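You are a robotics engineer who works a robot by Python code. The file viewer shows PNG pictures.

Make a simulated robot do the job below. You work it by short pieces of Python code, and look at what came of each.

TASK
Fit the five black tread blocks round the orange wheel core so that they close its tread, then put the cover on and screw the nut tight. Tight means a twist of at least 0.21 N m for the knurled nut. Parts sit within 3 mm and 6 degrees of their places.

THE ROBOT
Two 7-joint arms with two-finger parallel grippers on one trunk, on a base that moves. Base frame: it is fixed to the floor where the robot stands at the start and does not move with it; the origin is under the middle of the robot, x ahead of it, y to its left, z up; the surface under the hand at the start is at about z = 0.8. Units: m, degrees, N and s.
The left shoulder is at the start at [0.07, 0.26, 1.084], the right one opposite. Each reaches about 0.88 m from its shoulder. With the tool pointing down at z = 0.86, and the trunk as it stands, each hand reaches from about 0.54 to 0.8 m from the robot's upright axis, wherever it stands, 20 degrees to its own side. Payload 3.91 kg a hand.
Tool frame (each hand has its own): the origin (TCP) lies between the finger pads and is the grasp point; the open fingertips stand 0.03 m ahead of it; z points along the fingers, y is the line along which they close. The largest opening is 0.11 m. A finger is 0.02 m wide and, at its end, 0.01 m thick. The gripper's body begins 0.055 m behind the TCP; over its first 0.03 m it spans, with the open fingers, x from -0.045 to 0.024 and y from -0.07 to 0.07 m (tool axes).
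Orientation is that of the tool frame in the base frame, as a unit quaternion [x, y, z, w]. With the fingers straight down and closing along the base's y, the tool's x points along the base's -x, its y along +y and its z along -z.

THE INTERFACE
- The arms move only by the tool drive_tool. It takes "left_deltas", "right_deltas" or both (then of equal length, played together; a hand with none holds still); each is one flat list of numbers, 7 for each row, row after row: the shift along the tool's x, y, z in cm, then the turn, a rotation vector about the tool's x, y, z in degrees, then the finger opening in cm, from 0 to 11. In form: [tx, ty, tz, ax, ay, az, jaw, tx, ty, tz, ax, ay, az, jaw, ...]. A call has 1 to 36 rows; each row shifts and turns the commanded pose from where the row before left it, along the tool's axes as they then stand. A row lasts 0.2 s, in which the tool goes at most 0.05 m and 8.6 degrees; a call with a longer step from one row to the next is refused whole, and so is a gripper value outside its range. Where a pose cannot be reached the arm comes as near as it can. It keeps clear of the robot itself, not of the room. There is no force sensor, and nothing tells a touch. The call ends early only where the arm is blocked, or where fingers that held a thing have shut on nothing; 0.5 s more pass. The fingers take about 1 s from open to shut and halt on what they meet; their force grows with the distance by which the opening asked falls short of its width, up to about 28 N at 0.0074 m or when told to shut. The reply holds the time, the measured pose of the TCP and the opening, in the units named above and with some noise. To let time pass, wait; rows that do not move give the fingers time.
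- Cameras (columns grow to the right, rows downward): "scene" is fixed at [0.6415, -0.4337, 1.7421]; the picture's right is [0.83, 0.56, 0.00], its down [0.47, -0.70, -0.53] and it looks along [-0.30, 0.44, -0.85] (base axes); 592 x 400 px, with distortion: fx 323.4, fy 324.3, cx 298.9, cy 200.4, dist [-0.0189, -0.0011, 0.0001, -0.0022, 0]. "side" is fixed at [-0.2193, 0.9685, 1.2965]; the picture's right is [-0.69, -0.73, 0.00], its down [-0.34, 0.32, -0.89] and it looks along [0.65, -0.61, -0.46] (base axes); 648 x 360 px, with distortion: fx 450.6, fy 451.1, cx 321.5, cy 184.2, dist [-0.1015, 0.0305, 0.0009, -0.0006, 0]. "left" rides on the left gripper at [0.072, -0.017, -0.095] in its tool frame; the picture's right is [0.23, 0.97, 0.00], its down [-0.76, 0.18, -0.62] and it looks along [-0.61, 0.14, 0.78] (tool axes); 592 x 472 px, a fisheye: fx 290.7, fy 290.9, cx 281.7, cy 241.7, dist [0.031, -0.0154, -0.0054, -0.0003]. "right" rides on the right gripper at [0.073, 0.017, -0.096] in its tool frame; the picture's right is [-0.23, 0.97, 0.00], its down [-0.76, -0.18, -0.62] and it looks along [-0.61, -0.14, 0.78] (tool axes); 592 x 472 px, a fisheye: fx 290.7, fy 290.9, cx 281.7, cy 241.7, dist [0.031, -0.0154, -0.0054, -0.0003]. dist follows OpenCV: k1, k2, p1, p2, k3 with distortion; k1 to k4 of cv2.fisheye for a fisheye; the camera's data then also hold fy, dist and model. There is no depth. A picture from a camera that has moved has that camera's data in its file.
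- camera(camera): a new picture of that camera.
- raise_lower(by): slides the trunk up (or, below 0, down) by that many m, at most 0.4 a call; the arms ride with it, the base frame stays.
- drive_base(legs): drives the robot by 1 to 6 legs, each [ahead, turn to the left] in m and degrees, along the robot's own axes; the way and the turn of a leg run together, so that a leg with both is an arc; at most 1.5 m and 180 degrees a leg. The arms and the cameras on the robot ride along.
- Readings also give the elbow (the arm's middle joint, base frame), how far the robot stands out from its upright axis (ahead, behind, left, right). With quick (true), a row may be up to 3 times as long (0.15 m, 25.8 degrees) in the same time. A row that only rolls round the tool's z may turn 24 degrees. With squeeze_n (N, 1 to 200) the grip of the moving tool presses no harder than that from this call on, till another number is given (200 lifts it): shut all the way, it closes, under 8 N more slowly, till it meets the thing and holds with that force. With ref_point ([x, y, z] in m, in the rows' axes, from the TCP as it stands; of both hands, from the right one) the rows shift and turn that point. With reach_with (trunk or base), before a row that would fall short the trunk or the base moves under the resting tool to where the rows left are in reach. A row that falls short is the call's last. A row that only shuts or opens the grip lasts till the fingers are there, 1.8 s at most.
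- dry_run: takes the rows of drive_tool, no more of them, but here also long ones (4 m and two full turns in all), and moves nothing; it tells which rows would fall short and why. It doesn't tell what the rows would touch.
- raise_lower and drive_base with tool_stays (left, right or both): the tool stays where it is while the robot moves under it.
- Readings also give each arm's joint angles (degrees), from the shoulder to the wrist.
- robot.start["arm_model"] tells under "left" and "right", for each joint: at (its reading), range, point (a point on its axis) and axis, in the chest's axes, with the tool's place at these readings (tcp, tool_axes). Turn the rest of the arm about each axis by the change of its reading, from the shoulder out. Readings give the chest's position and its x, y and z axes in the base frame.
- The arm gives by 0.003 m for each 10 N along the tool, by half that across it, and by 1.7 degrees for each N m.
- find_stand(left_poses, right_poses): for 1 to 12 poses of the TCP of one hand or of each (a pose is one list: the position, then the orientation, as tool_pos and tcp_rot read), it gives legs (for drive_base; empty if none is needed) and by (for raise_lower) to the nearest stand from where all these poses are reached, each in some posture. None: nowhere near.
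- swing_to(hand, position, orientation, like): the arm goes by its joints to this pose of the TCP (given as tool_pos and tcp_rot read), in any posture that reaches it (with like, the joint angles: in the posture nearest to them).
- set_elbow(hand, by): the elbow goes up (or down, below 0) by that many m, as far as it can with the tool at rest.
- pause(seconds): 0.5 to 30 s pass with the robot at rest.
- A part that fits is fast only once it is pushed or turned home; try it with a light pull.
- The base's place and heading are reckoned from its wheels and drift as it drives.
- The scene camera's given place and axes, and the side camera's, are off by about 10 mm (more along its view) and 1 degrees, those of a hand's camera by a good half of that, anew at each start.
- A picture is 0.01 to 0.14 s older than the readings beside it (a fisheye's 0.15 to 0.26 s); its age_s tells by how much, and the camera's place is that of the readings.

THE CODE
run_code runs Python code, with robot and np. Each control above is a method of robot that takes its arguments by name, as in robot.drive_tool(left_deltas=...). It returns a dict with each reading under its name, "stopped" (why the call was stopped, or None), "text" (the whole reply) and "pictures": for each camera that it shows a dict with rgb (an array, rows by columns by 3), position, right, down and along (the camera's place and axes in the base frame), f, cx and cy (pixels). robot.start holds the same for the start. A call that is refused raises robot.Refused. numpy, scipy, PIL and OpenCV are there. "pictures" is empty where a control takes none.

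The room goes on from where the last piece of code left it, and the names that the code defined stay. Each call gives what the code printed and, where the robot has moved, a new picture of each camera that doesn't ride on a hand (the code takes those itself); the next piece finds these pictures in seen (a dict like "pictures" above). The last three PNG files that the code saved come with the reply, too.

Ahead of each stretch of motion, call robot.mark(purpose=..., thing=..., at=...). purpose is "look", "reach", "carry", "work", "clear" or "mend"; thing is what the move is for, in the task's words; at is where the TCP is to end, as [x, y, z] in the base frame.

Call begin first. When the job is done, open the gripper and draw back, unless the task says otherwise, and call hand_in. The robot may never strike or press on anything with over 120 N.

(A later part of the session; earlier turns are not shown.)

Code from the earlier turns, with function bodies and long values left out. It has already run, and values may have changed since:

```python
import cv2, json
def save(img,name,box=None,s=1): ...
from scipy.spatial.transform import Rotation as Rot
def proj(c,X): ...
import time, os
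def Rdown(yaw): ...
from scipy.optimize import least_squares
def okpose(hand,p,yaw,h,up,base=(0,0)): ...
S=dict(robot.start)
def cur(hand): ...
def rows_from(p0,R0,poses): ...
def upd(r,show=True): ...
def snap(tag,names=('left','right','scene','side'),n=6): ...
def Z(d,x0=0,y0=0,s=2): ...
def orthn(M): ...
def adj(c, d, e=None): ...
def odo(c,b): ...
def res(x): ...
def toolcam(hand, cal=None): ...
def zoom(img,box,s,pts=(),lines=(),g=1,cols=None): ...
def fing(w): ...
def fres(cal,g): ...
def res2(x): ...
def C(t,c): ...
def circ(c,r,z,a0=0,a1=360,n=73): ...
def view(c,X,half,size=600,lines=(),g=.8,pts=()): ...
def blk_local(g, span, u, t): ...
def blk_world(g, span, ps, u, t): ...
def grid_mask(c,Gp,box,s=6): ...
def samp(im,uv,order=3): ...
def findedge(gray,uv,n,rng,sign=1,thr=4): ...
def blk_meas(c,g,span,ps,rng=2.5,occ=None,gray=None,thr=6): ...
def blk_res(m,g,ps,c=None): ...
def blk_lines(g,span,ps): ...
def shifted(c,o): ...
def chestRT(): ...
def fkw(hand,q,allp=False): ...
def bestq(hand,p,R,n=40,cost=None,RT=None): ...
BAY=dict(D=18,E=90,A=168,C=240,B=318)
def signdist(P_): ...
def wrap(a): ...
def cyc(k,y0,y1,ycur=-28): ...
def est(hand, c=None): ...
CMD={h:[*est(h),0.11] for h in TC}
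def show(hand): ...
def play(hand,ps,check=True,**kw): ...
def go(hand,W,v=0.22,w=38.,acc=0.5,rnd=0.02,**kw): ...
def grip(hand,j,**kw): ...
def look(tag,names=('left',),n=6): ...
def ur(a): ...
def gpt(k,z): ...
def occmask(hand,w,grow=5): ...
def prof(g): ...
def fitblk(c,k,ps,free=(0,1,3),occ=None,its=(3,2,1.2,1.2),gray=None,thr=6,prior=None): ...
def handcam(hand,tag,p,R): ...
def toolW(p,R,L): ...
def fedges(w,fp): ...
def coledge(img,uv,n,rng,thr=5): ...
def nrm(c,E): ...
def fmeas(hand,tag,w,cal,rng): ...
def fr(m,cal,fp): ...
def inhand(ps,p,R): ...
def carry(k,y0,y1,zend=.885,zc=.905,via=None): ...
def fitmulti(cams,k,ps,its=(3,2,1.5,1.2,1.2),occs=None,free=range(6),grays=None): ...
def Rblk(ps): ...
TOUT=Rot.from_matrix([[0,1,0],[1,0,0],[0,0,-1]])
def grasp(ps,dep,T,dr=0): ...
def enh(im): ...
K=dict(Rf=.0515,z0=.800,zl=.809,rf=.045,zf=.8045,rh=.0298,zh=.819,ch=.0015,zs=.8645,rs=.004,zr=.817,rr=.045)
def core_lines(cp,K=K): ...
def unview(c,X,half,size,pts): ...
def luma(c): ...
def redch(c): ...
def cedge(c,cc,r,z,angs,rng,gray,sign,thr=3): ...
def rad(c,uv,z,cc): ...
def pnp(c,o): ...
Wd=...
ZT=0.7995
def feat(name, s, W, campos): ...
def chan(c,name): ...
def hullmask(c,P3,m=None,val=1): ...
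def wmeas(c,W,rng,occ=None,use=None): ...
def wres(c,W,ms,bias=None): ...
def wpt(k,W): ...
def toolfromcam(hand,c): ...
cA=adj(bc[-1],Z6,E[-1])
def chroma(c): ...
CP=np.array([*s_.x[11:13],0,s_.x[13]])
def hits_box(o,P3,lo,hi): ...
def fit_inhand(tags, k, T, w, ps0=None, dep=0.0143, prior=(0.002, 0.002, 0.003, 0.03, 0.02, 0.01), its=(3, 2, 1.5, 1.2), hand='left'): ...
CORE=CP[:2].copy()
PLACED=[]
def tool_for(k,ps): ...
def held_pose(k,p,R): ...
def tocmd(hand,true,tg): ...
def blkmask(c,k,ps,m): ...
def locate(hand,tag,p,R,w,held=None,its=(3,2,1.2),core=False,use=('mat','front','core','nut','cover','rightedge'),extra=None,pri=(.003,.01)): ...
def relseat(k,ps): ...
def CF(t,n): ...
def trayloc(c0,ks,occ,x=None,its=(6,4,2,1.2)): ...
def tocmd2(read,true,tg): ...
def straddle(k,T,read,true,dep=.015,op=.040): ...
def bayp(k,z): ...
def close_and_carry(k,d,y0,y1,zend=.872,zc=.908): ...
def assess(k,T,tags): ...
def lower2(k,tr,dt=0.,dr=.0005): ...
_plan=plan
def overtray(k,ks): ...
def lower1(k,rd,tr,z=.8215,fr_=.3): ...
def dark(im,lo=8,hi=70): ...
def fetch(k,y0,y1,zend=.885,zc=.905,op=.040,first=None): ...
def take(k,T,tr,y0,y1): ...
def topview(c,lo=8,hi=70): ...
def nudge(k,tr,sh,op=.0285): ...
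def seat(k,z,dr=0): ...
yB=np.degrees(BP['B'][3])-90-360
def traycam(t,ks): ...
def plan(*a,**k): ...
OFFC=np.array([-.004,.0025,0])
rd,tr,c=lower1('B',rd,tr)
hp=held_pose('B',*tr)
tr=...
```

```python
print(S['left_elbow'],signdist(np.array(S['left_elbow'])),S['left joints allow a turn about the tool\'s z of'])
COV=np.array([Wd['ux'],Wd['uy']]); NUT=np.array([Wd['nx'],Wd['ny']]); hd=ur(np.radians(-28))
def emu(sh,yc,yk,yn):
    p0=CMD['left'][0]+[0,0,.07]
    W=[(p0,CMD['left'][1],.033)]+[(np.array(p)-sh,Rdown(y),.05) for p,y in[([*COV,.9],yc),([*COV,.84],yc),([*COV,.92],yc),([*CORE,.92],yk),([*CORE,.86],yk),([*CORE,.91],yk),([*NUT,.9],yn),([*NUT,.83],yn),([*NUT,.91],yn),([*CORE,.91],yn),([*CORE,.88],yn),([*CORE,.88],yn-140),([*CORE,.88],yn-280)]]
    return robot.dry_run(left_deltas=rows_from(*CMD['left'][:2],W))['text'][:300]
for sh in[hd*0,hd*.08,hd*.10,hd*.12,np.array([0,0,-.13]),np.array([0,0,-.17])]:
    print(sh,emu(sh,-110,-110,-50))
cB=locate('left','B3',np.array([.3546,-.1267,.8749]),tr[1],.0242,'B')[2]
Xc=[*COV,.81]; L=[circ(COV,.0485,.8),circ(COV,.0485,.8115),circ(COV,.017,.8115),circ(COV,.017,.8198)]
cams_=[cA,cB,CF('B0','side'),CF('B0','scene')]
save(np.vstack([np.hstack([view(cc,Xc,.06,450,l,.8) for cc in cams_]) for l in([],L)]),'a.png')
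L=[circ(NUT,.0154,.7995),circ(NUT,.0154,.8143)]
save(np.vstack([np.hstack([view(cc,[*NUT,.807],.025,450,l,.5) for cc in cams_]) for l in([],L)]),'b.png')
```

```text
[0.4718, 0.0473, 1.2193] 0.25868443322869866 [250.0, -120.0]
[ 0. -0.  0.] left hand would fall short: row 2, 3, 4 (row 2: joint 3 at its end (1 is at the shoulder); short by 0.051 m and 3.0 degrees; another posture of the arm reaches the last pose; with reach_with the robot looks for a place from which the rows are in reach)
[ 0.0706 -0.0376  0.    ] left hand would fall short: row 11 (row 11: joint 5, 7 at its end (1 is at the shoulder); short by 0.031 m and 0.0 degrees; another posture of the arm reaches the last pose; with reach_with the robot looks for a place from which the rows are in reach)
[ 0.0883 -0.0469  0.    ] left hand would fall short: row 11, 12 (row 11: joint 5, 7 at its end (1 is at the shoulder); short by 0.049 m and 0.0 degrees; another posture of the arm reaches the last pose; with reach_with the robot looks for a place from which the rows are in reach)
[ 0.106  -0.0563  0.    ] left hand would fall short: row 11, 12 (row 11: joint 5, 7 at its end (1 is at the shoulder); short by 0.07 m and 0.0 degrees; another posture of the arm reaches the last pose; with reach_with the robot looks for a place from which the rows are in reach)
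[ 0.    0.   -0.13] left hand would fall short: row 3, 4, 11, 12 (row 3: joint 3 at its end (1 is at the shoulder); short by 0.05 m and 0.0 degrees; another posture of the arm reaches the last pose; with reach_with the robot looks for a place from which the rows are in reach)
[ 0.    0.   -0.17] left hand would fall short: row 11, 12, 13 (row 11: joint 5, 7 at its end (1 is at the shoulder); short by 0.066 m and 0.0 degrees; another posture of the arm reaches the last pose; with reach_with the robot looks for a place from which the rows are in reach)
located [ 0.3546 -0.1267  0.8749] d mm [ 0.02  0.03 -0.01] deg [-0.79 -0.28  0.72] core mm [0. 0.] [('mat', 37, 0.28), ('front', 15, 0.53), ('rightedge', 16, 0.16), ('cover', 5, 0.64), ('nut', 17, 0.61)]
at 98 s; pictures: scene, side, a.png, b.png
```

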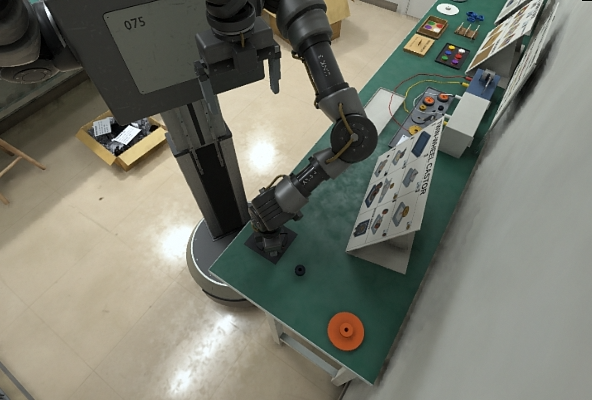

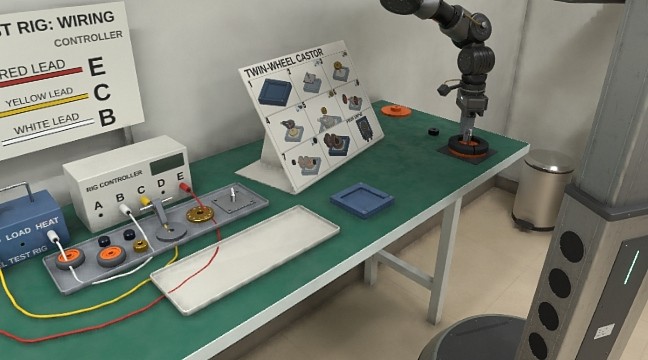

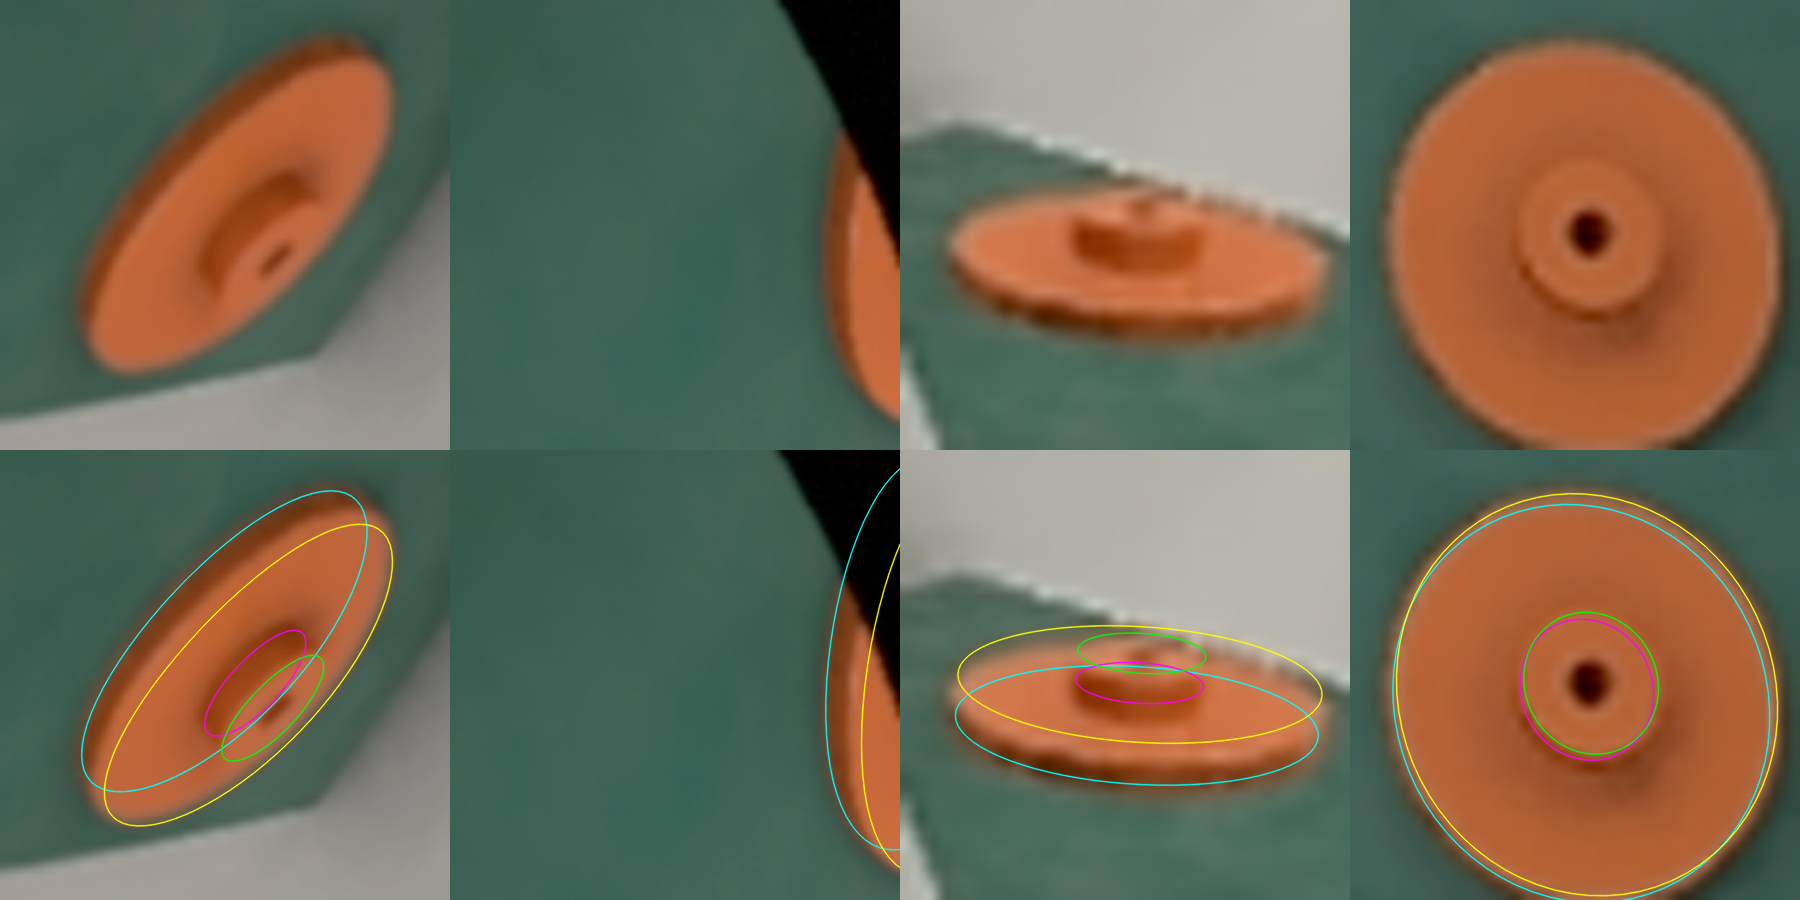

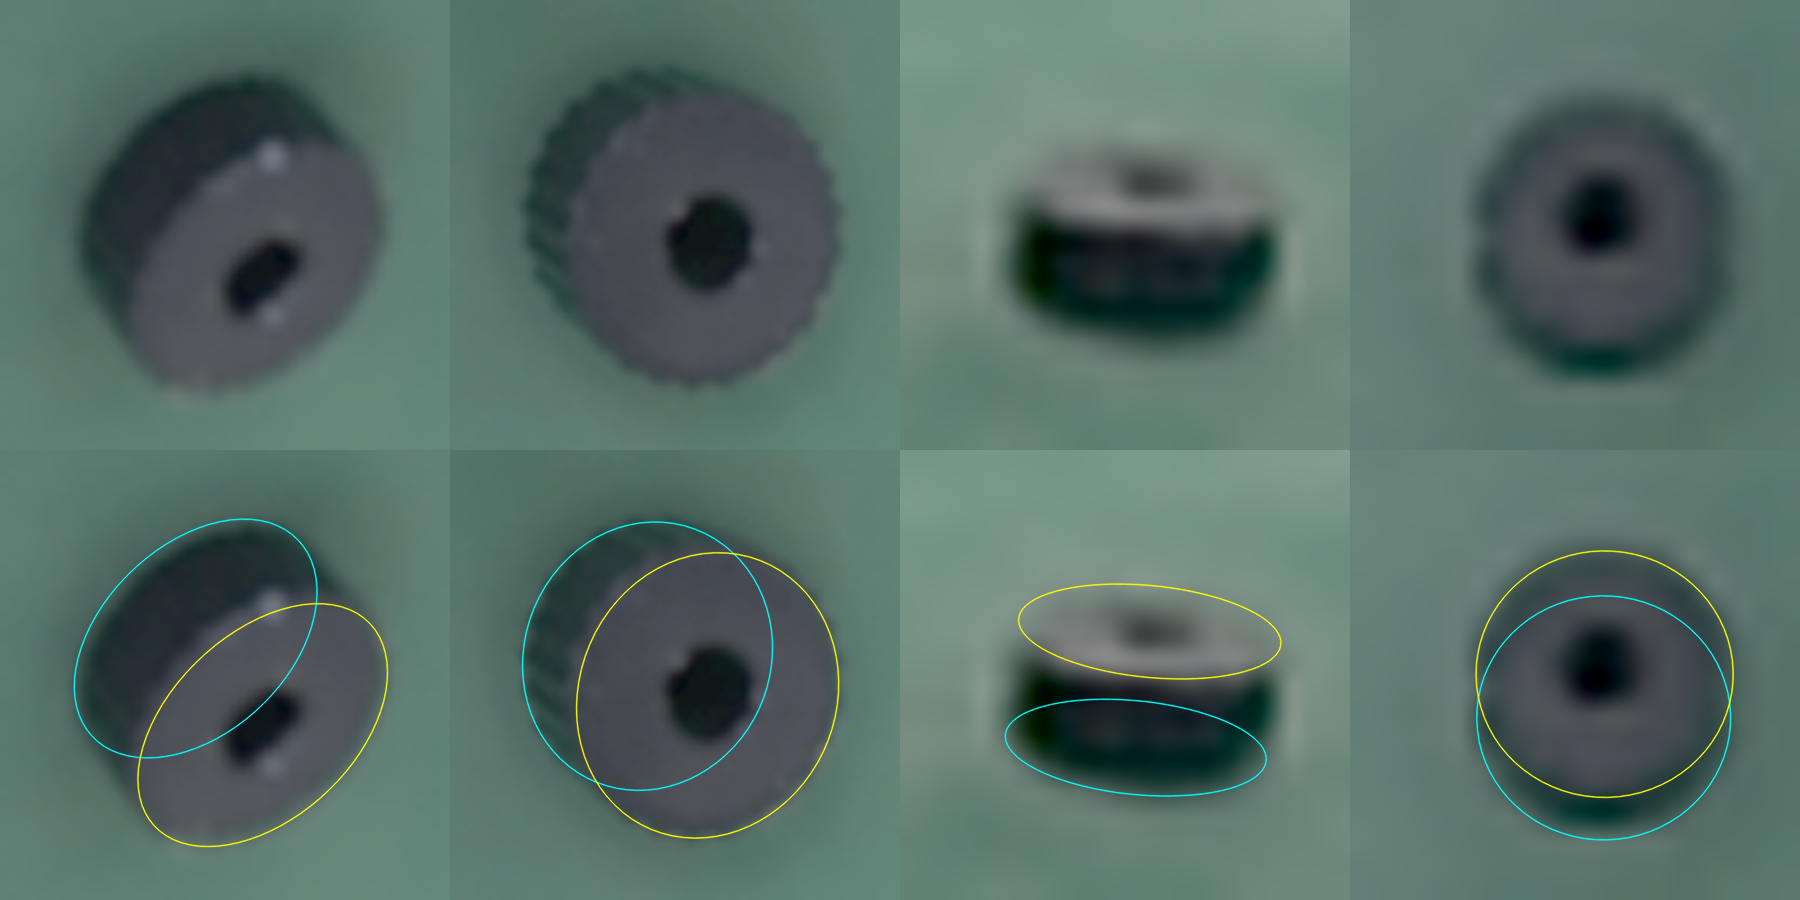

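```python
p,R,j=CMD['left']
robot.mark(purpose='clear',thing='tread block (72 degree arc), seated',at=[float(p[0]),float(p[1]),.912])
play('left',_plan(p,R,j,[(p+[0,0,.03],R,j),(np.array([p[0]+.005,p[1]-.003,.912]),R,j)],.15,40,.4,.01))
robot.mark(purpose='reach',thing='cover',at=[float(COV[0]),float(COV[1]),.839])
b0=np.array(S['robot x, y, heading']); upd(robot.drive_base(legs=[[.085,0]])); b1=np.array(S['robot x, y, heading'])
Rz=Rot.from_euler('z',b1[2]-b0[2],degrees=True)
for h in CMD: CMD[h][0]=Rz.apply(CMD[h][0]-[*b0[:2],0])+[*b1[:2],0]; CMD[h][1]=Rz*CMD[h][1]
show('left'); look('U0',('left','side','scene','right'),8); rd=est('left')
pt,Rt,c=locate('left','U0',rd[0]-OFFC,rd[1],.033,None,its=(7,4,2,1.2))
save(zoom(c['rgb'],(0,0,592,340),2.5,pts=c['pts'],g=.8),'a.png')
save(np.hstack([view(CF('U0',n),[*CORE,.82],0.07,600,[],.6) for n in('scene','side')]+[view(c,[*CORE,.82],0.07,600,[],.6)]),'b.png')
```

```text
left meas [ 0.3577 -0.1284  0.9126] cmd [ 0.3555 -0.1289  0.912 ] diff mm [2.2 0.5 0.6] rot [-0.   -0.04 -0.21] w 0.0329 [66.6, 6.0, -109.1, 96.2, -71.3, -24.9, 73.4] t 99.1 chest 1.4129 None
time: 100.9
left_tool_pos: [0.4373, -0.1703, 0.9117]
left_tcp_rot: [0.922, 0.388, -0.002, -0.008]
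left_width: 0.0329
left_joint angles: [66.7, 6.0, -109.0, 96.0, -71.4, -24.8, 73.3]
left_elbow: [0.5669, 0.0072, 1.2518]
right_tool_pos: [0.3854, -0.1346, 1.3703]
right_tcp_rot: [0.24, 0.971, 0.001, -0.004]
right_width: 0.11
right_joint angles: [141.9, -6.2, -96.9, 112.8, -53.1, 41.3, -140.0]
right_elbow: [0.2555, -0.3462, 1.7029]
trunk travel left (down, up): [-0.924, 0.016]
robot x, y, heading: [0.0761, -0.0401, -27.8]
stands out: [0.49, 0.284, 0.333, 0.323]
chest position: [0.0815, -0.0422, 1.4137]
chest axes: [[0.8848, -0.4659, -0.0046], [0.4659, 0.8848, -0.0001], [0.0041, -0.0021, 1.0]]
left meas [ 0.4373 -0.1703  0.9117] cmd [ 0.4318 -0.1682  0.912 ] diff mm [ 5.5 -2.1 -0.3] rot [ 0.27  0.2  -0.3 ] w 0.0329 [66.7, 6.0, -109.0, 96.0, -71.4, -24.8, 73.3] t 100.9 chest 1.4137 None
located [ 0.4408 -0.1718  0.9111] d mm [-0.09  1.37  0.39] deg [-0.17 -0.22 -0.08] core mm [0. 0.] [('mat', 41, 0.21), ('front', 14, 0.47), ('rightedge', 18, 0.1), ('cover', 19, 0.42), ('nut', 17, 0.76)]
at 101 s; pictures: scene, side, a.png, b.png
```

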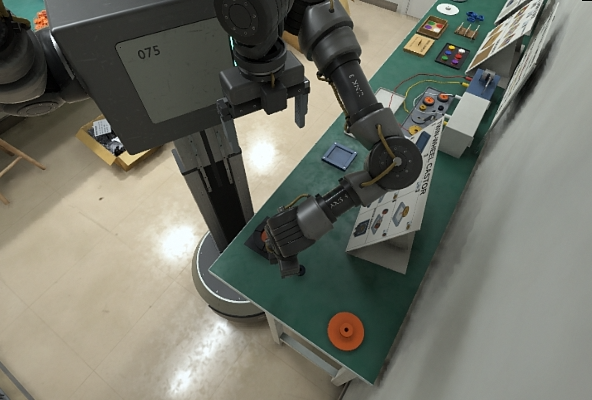

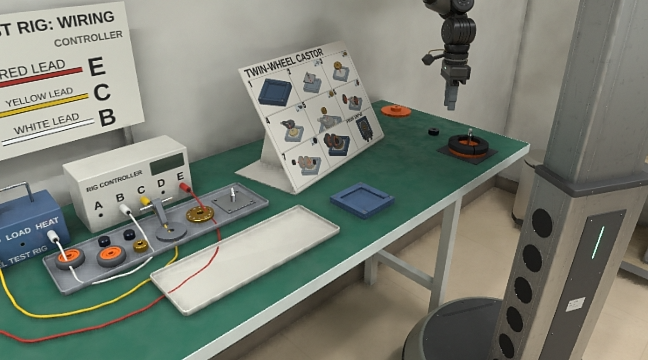

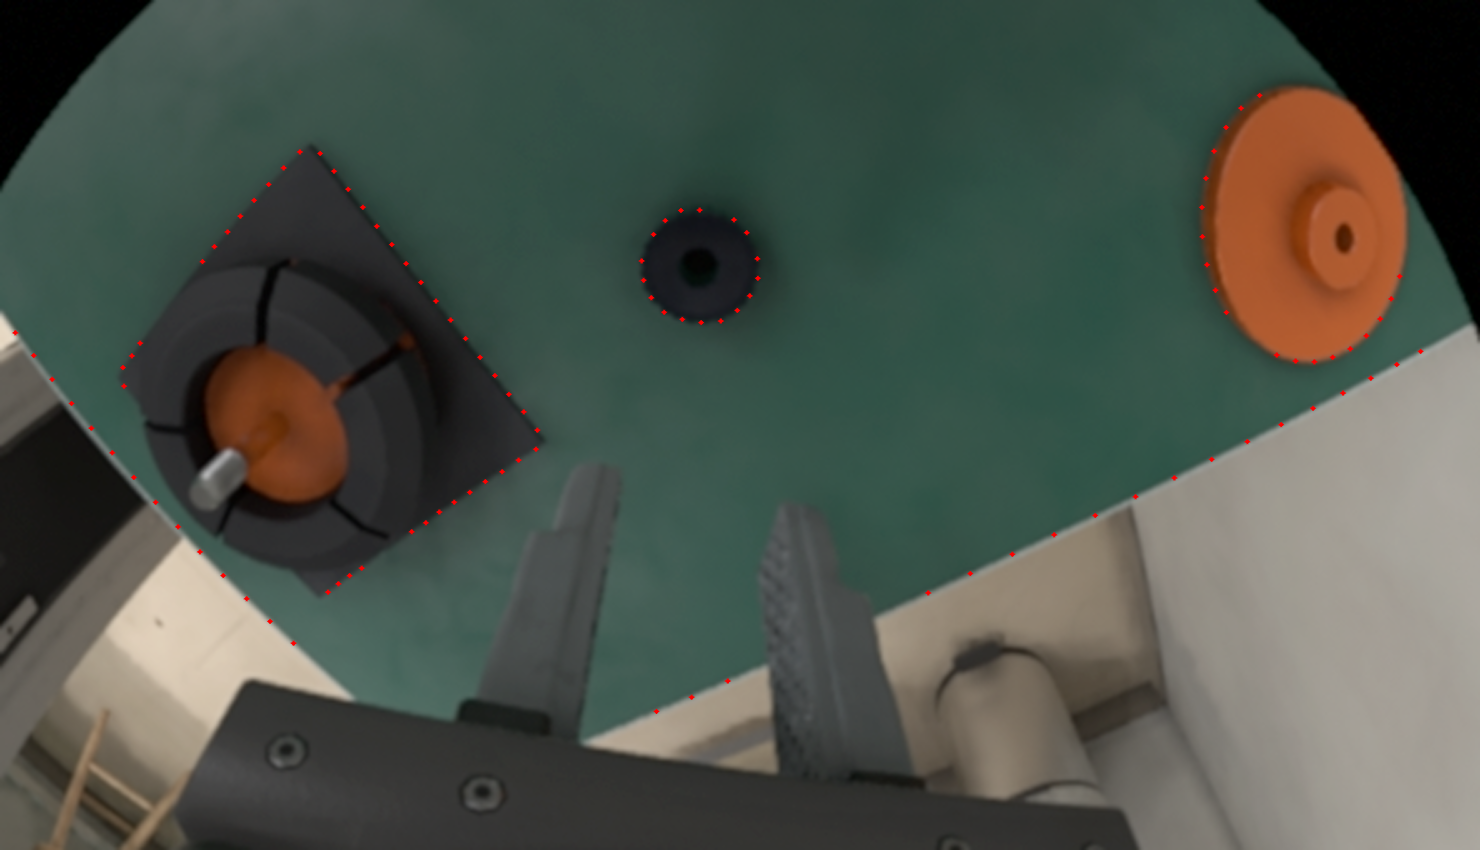

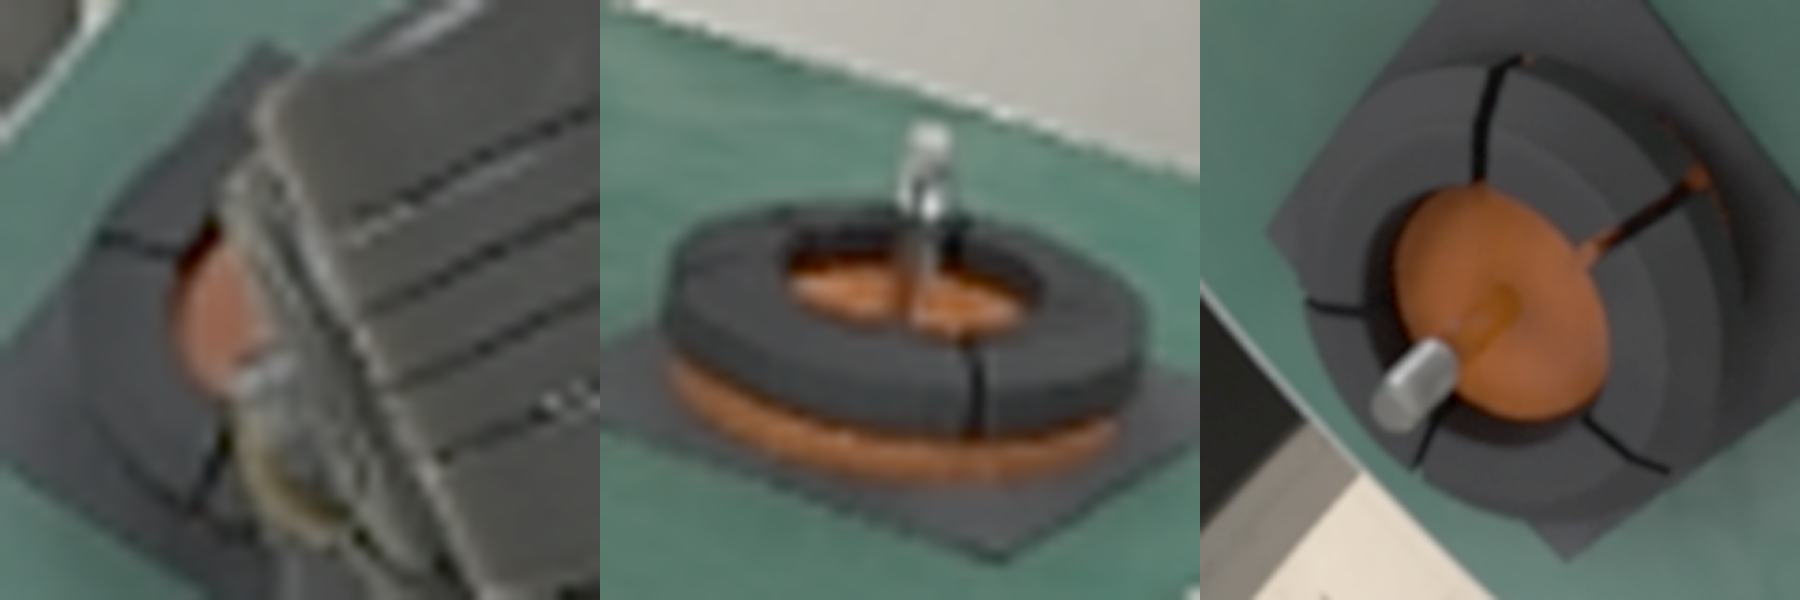

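```python
yU=-133.
go('left',[(np.array([*COV,.89])+OFFC-[.03,-.005,0],Rdown(yU),.052),(np.array([*COV,.872])+OFFC,Rdown(yU),.052)],v=.18,acc=.25)
print(S['chest position'],S['left_elbow'])
look('U1',('left','side','scene'),8); rd=est('left'); c=handcam('left','U1',rd[0]-OFFC,rd[1])
U=dict(R=.05,z1=.0075,rb=.018,z2=.0195,rh=.0055)
def cov_lines(o,U=U): return [circ(o,U['R'],o[2]),circ(o,U['R'],o[2]+U['z1']),circ(o,U['rb'],o[2]+U['z1']),circ(o,U['rb'],o[2]+U['z2']),circ(o,U['rh'],o[2]+U['z2'])]
save(zoom(c['rgb'],(0,0,592,340),2.5,g=.8),'a.png')
save(np.hstack([view(c,Xc,.06,900,cov_lines([*COV,ZT]),.8),enh(view(c,Xc,.06,900,[],.8))]),'b.png')
```

```text
left meas [ 0.6566 -0.2078  0.8727] cmd [ 0.6568 -0.2067  0.872 ] diff mm [-0.2 -1.1  0.7] rot [-0.   -0.   -0.23] w 0.0521 [67.4, -2.0, -113.8, 33.8, -58.6, 4.9, 26.5] t 103.5 chest 1.4133 None
[0.0763, -0.0393, 1.4133] [0.5417, -0.0371, 1.2564]
at 104 s; pictures: scene, side, a.png, b.png
```

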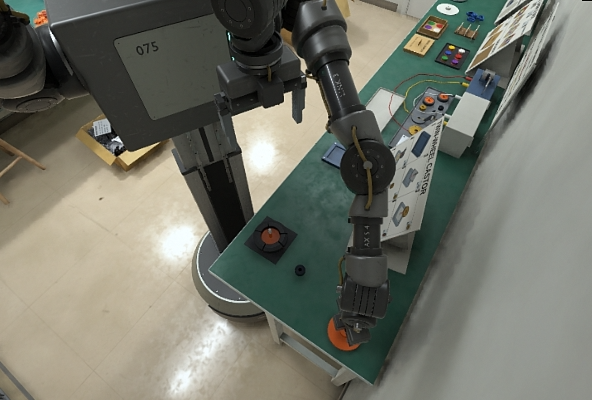

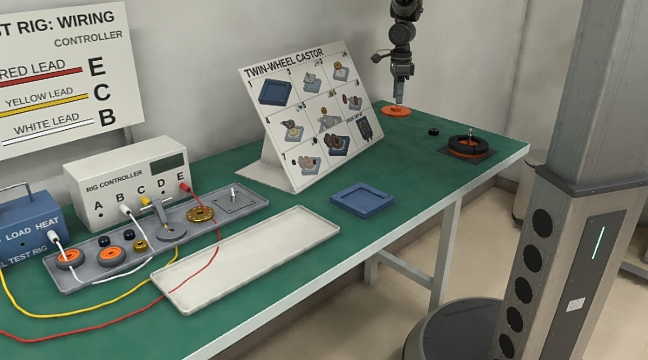

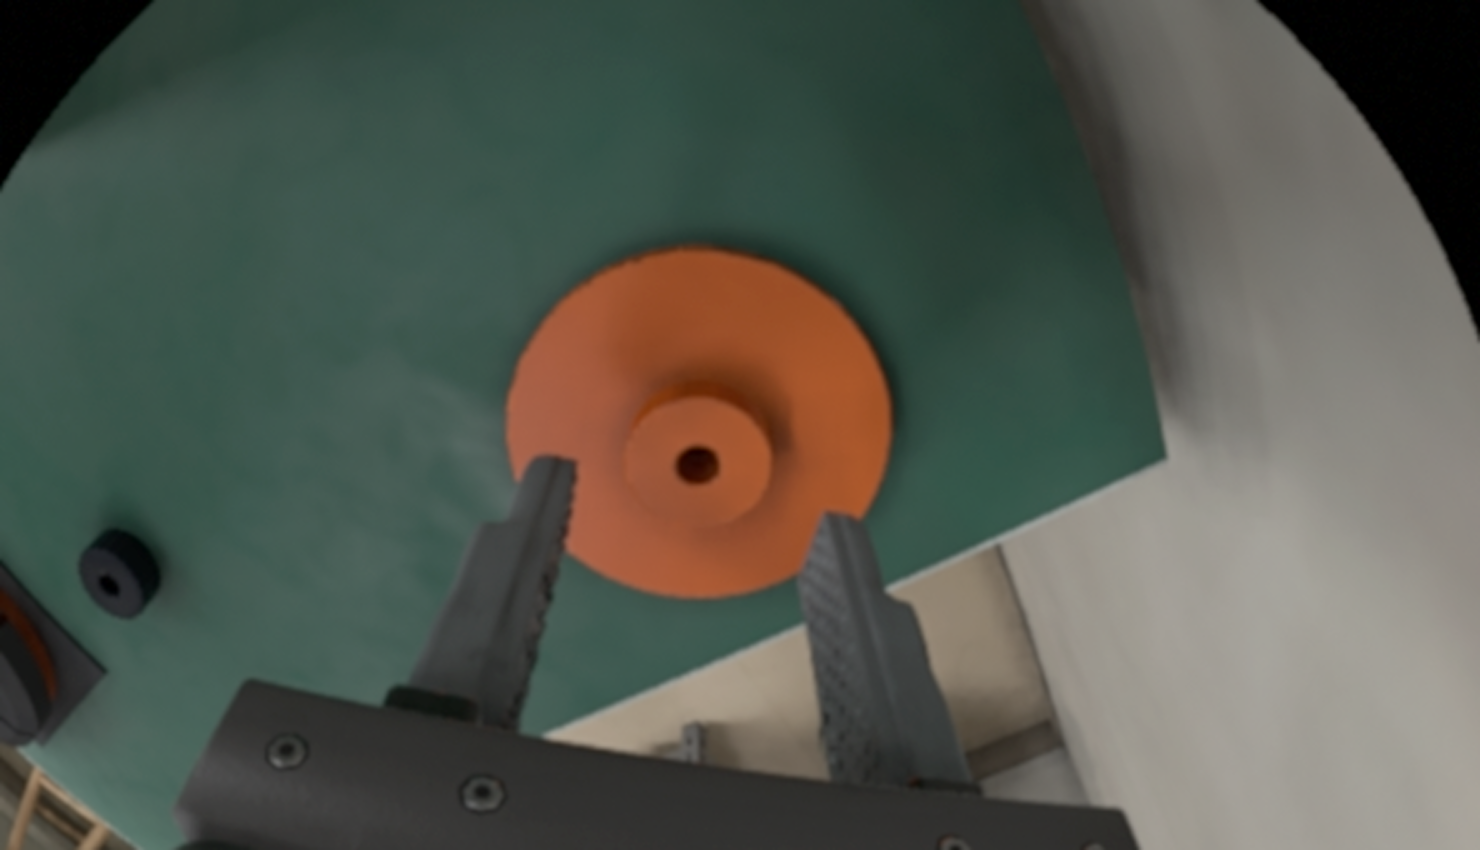

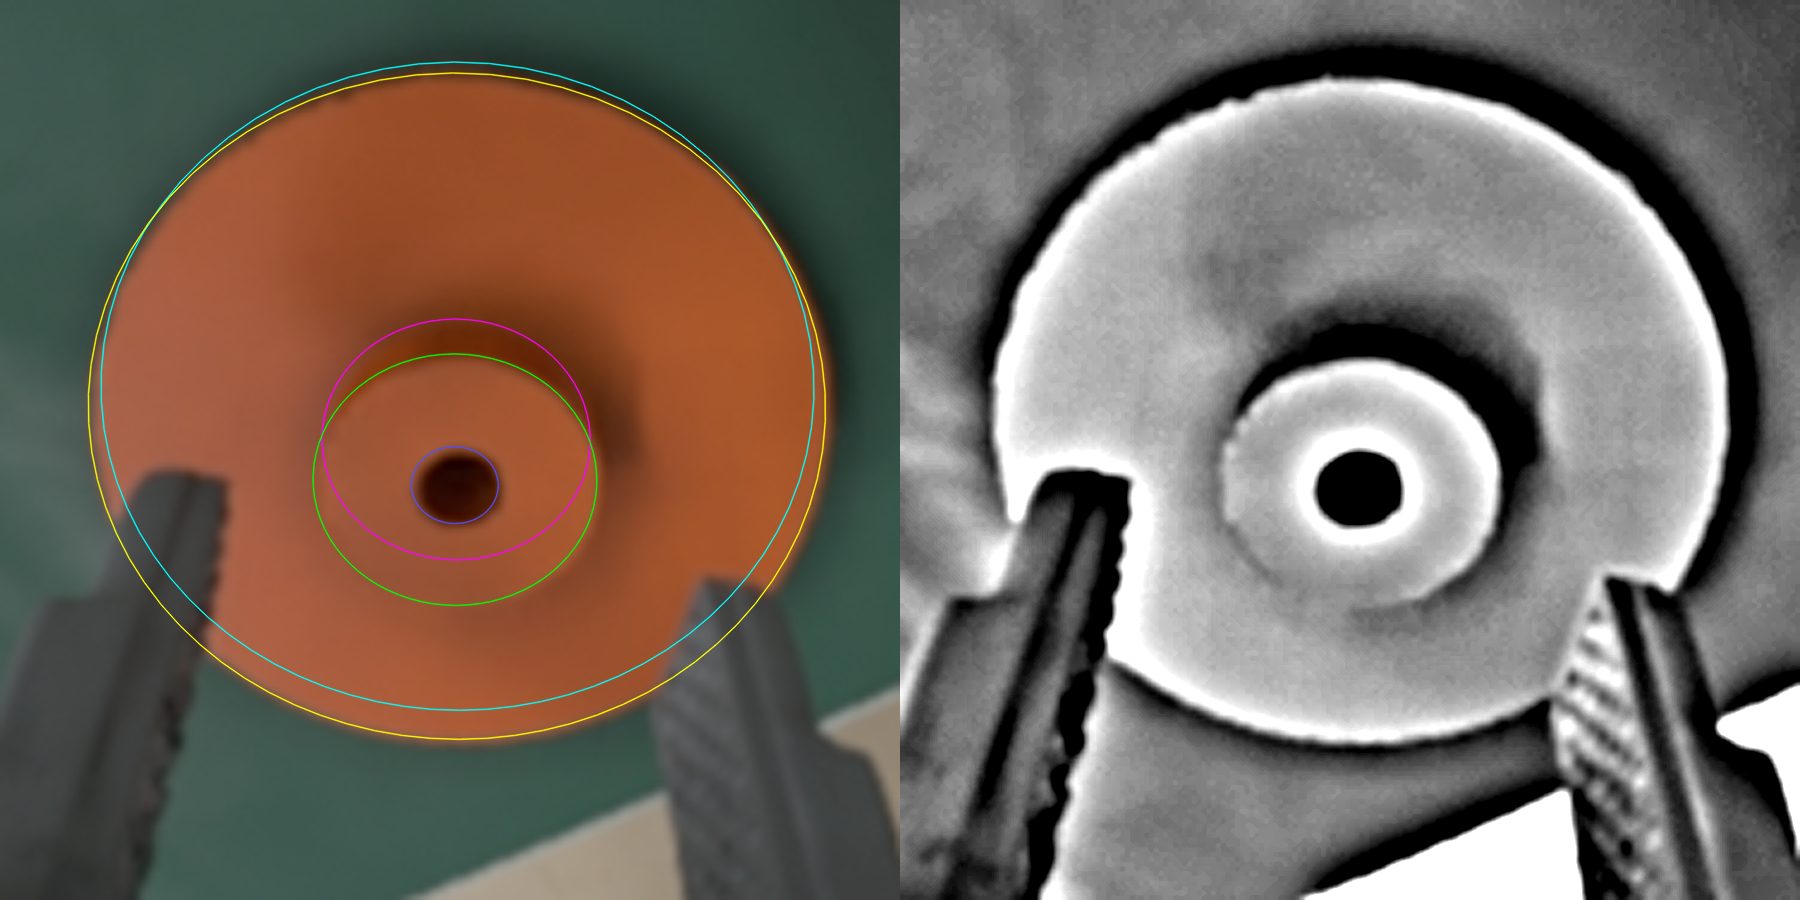

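```python
def cpts(o,Rm,r,z,a): return o+np.c_[r*np.cos(a),r*np.sin(a),np.full(len(a),z)]@Rm.T
def cmeas(c,o,Rm,r,z,rng,gray,sign,occ=None,thr=5,step=6):
    a=np.radians(np.arange(0,360,step)); uv,n=nrm(c,np.stack([cpts(o,Rm,r,z,a),cpts(o,Rm,r,z,a+.01)],1)); n*=np.sign(((proj(c,cpts(o,Rm,r*1.01,z,a))-uv)*n).sum(1))[:,None]
    e,ok,st=findedge(gray,uv,n,rng,sign,thr)
    if occ is not None: ok&=samp(occ,uv,0)==0
    if c['model']=='fisheye': ok&=np.hypot(uv[:,0]-c['cx'],uv[:,1]-c['cy'])<312
    return a[ok],e[ok],n[ok]
def cres(c,o,Rm,r,z,m): return ((proj(c,cpts(o,Rm,r,z,m[0]))-m[1])*m[2]).sum(1)
I3=np.eye(3)
cU0=locate('left','U0',np.array([.4408,-.1718,.9111]),Rt,.033,None,use=('mat','front','nut','rightedge'))[2]
pU,RU,cU1=locate('left','U1',rd[0]-OFFC,rd[1],.052,None,use=('mat','front','nut','rightedge'),pri=(.002,.005))
cams_=[cU1,cU0,cA,CF('B0','side')]; oc_=[occmask('left',.052,7),None,None,None]
x=np.r_[U['R'],U['z1'],U['rb'],U['z2'],U['rh'],COV,COV,COV,COV]
for rng in(3,2,1.2):
    ms=[[cmeas(cc,np.r_[x[5+2*i:7+2*i],ZT],I3,r,z,rng if i<2 else min(rng,1.5),redch(cc),sg,oc_[i]) for r,z,sg in[(x[0],x[1],-1),(x[2],x[3],-1),(x[4],x[3],1)]] for i,cc in enumerate(cams_)]
    f=lambda x:np.concatenate([cres(cc,np.r_[x[5+2*i:7+2*i],ZT],I3,r,z,m)/.3 for i,cc in enumerate(cams_) for (r,z),m in zip([(x[0],x[1]),(x[2],x[3]),(x[4],x[3])],ms[i])]+[(x[5:].reshape(-1,2)-x[5:].reshape(-1,2).mean(0)).ravel()/.001])
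    s_=least_squares(f,x,loss='soft_l1',x_scale='jac'); x=s_.x
print(x,np.sqrt(np.diag(np.linalg.inv(s_.jac.T@s_.jac)))[:7]); U.update(zip(['R','z1','rb','z2','rh'],x)); oU=np.r_[x[5:7],ZT]
save(np.hstack([view(cc,Xc,.06,450,cov_lines([*x[5+2*i:7+2*i],ZT]),.8) for i,cc in enumerate(cams_)]),'a.png')
print('tool-cover',pU-oU,(RU*Rdown(yU).inv()).as_rotvec(degrees=True))
```

```text
located [ 0.4409 -0.1716  0.9114] d mm [0.09 0.2  0.27] deg [-0.02 -0.04  0.08] core mm [0. 0.] [('mat', 41, 0.23), ('front', 14, 0.44), ('rightedge', 18, 0.11), ('nut', 17, 0.68)]
located [ 0.6658 -0.2113  0.8732] d mm [ 5.88 -0.18  1.04] deg [ 0.03  0.3  -0.27] core mm [0. 0.] [('mat', 20, 0.15), ('front', 1, 0.08), ('rightedge', 8, 0.26), ('nut', 18, 0.23)]
[ 0.051   0.0058  0.0182  0.0179  0.0052  0.6657 -0.2114  0.6653 -0.2109  0.6673 -0.2126  0.6621 -0.2102] [0.0002 0.0005 0.0001 0.0005 0.     0.0001 0.0002]
tool-cover [0.0001 0.0001 0.0737] [ 0.0518  0.2314 -0.5269]
at 104 s; pictures: a.png
```

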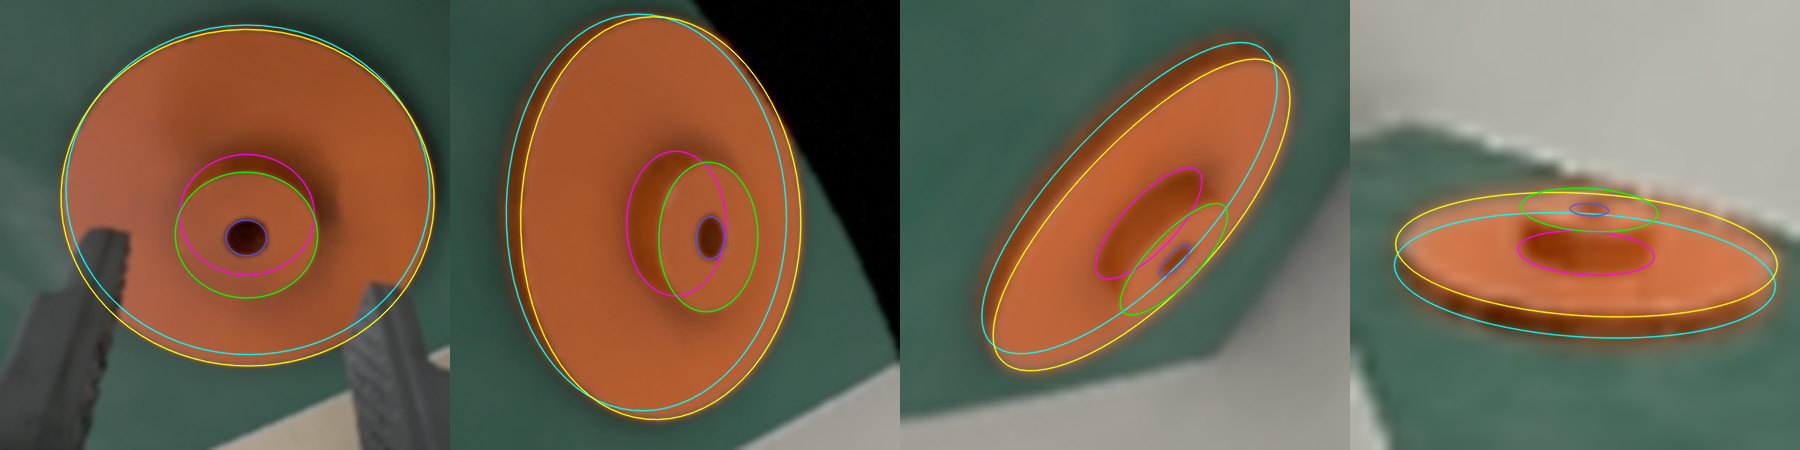

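```python
p,R,j=CMD['left']
go('left',[(p-[0,0,.0352],R,.047)],v=.06,acc=.12)
look('U2')
def cov_inhand(tag,w,x0=None,scale=1.,tilt=.003):
    # frame: level, origin at the TCP
    T=Rdown(0); c=handcam('left',tag,np.zeros(3),T); o_=occmask('left',w,7); x=np.array([0,0,-.038,0,0]) if x0 is None else np.array(x0,float)
    cs=[(U['R']*scale,U['z1']*scale,-1),(U['rb']*scale,U['z2']*scale,-1),(U['rh']*scale,U['z2']*scale,1)]; Rm=lambda x:cv2.Rodrigues(np.array([x[3],x[4],0.]))[0]
    for rng in(5,3,1.5,1.2):
        ms=[cmeas(c,x[:3],Rm(x),r,z,rng,redch(c),sg,o_) for r,z,sg in cs]
        s=least_squares(lambda x:np.concatenate([cres(c,x[:3],Rm(x),r,z,m)/.3 for (r,z,_),m in zip(cs,ms)]+[x[3:]/tilt]),x,loss='soft_l1',x_scale='jac'); x=s.x
    print(tag,'cover base mm',(x[:3]*1e3).round(2),'disc top',round((x[2]+U['z1']*scale)*1e3,2),'tilt',np.degrees(x[3:]).round(2),[len(m[0]) for m in ms],round(np.sqrt(np.mean(s.fun**2))*.3,2))
    a=np.radians(np.arange(0,361,5)); return x,view(c,[0,0,-.03],.06,700,[cpts(x[:3],Rm(x),r,z,a) for r,z,_ in cs],.8)
for sc in(1,.98):
    a=cov_inhand('U1',.052,[0,0,-.073,0,0],sc)[0]; b,im=cov_inhand('U2',.047,None,sc); print(sc,(b-a)[2])
save(im,'a.png')
```

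```text
left meas [ 0.6581 -0.2088  0.8374] cmd [ 0.6568 -0.2067  0.8368] diff mm [ 1.3 -2.1  0.6] rot [-0.   -0.   -0.23] w 0.046 [62.4, -10.3, -131.7, 16.2, -50.7, 22.3, 29.4] t 105.2 chest 1.413 None
U1 cover base mm [  0.12   0.35 -74.06] disc top -68.24 tilt [ 0.04 -0.07] [48, 44, 60] 0.28
U2 cover base mm [  2.02   0.72 -40.1 ] disc top -34.27 tilt [ 0.13 -0.25] [43, 36, 45] 0.37
1 0.03396222250179384
U1 cover base mm [ -1.53   0.01 -70.49] disc top -64.78 tilt [ 0.04 -0.08] [48, 44, 60] 0.28
U2 cover base mm [  0.33   0.37 -37.2 ] disc top -31.49 tilt [ 0.14 -0.25] [43, 36, 45] 0.37
0.98 0.03328447127303716
at 105 s; pictures: scene, side, a.png
```

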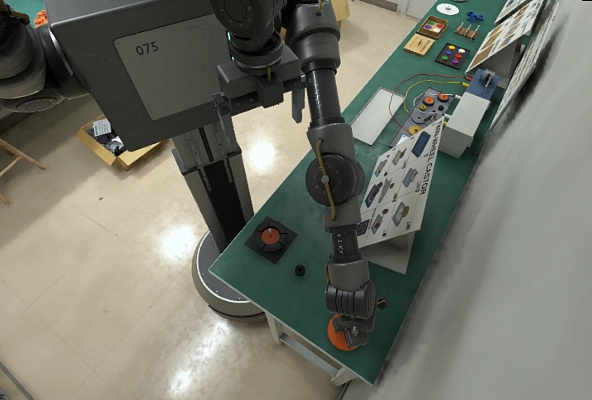

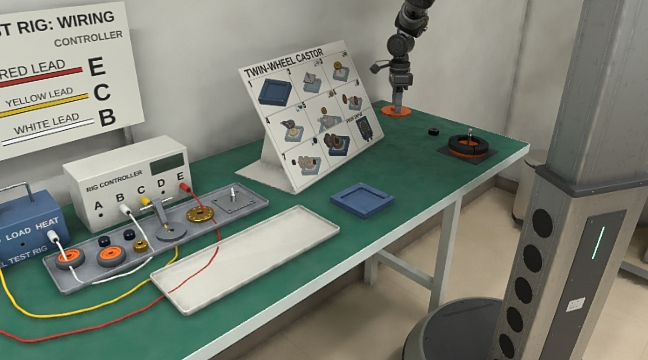

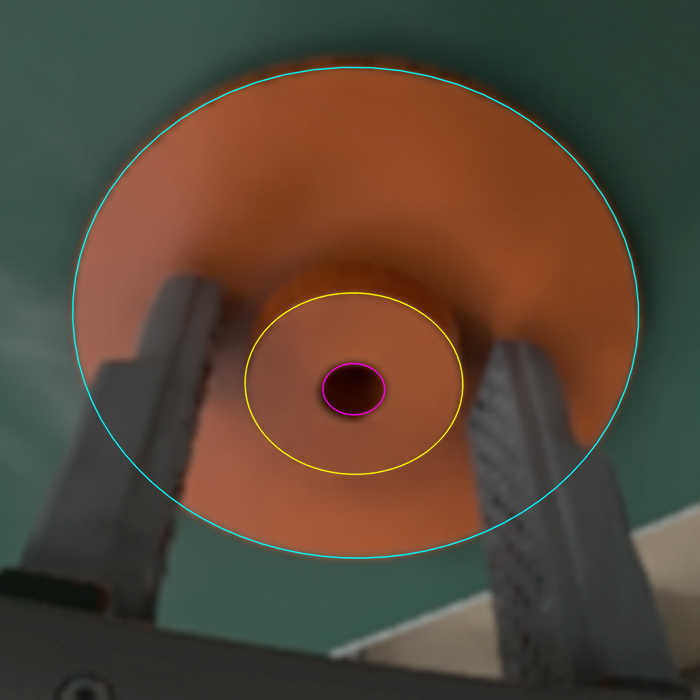

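```python
p,R,j=CMD['left']; q=p-[0,0,.003]
print(robot.dry_run(left_deltas=rows_from(p,R,[(q,R,.043)]))['text'])
play('left',[(q,R,.043),(q,R,.043),(q,R,0)],False)
look('U3',('left','side','scene'),8); wU=S['left_width']
for sc in(1,.99,.98): b,im=cov_inhand('U3',wU,None,sc)
save(im,'a.png')
```

```text
every row is in reach
left meas [ 0.6586 -0.2093  0.8374] cmd [ 0.6568 -0.2067  0.8338] diff mm [ 1.8 -2.6  3.6] rot [-0.   -0.   -0.23] w 0.0352 [62.2, -10.8, -133.9, 15.7, -49.8, 24.0, 30.8] t 106.6 chest 1.4137 None
U3 cover base mm [  1.8    0.11 -39.83] disc top -34.0 tilt [ 0.   -0.36] [43, 17, 46] 0.32
U3 cover base mm [  0.95  -0.05 -38.37] disc top -32.6 tilt [ 0.   -0.37] [43, 17, 46] 0.33
U3 cover base mm [  0.11  -0.22 -36.93] disc top -31.22 tilt [ 0.   -0.36] [43, 17, 46] 0.33
at 107 s; pictures: scene, side, a.png
```

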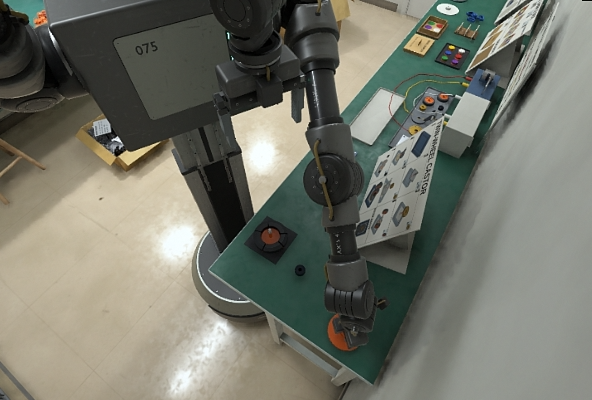

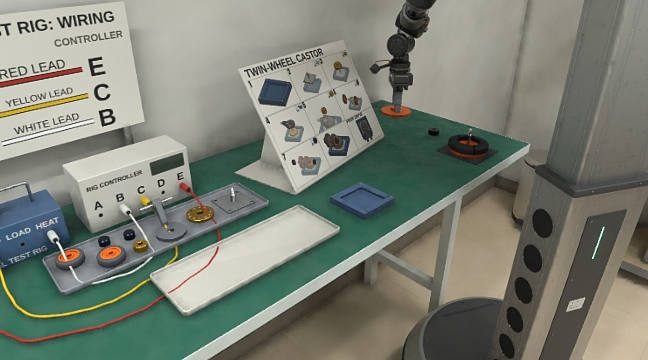

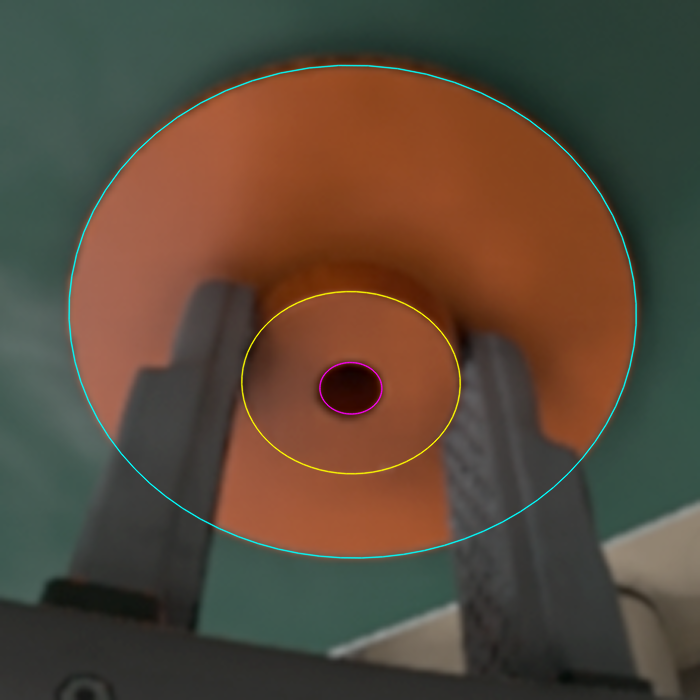

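```python
for k in U: U[k]*=.98
p,R,j=CMD['left']
robot.mark(purpose='carry',thing='cover onto the stud of the wheel core',at=[float(CORE[0]),float(CORE[1]),.866])
go('left',[(p+[0,0,.03],R,0),(p+[-.04,.012,.06],R,0),(np.array([*CORE,.918])+OFFC+[.07,-.02,0],R,0),(np.array([*CORE,.912])+OFFC,R,0)],v=.15,acc=.2,rnd=.012)
look('U4',('left','side','scene'),8); rd=est('left')
xU,im=cov_inhand('U4',wU)
def covmask(x):
    c=handcam('left','U4',np.zeros(3),Rdown(0)); return hullmask(c,[circ(x,U['R'],x[2]+z) for z in(-.002,U['z1'])])
pt,Rt,c=locate('left','U4',rd[0]-OFFC,rd[1],wU,None,its=(7,4,2,1.2),use=('mat','front','nut','rightedge'),extra=covmask(xU))
def covpos(x,pt,Rt): return pt+(Rt*Rdown(0).inv()).apply(x[:3])
print('cover - core',(covpos(xU,pt,Rt)-[*CORE,K['zs']])*1e3,(Rt*Rdown(yU).inv()).as_rotvec(degrees=True))
save(zoom(c['rgb'],(0,0,592,340),2.5,pts=c['pts'],g=.7,lines=[proj(c,circ(CORE,.0546,.8254))]),'a.png')
save(np.hstack([view(CF('U4',n),[*CORE,.85],0.075,700,[circ(CORE,.05,.8808),circ(CORE,.005,.8655)],.7) for n in('scene','side')]),'b.png')
```

```text
left meas [ 0.3216 -0.0954  0.9114] cmd [ 0.3201 -0.0962  0.912 ] diff mm [ 1.5  0.8 -0.6] rot [-0.   -0.   -0.23] w 0.0351 [66.4, -2.0, -124.3, 116.8, -70.5, -35.8, 104.3] t 110.6 chest 1.4134 None
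U4 cover base mm [ -0.36  -0.28 -36.47] disc top -30.76 tilt [-0.27 -0.46] [30, 22, 53] 0.37
located [ 0.325  -0.0974  0.9121] d mm [-0.16  1.48  0.79] deg [-0.36 -0.16 -0.09] core mm [0. 0.] [('mat', 37, 0.33), ('front', 16, 0.38), ('rightedge', 18, 0.13), ('nut', 18, 0.48)]
cover - core [ 1.0742  1.5791 10.1247] [-0.3127 -0.2269 -0.2855]
at 111 s; pictures: scene, side, a.png, b.png
```

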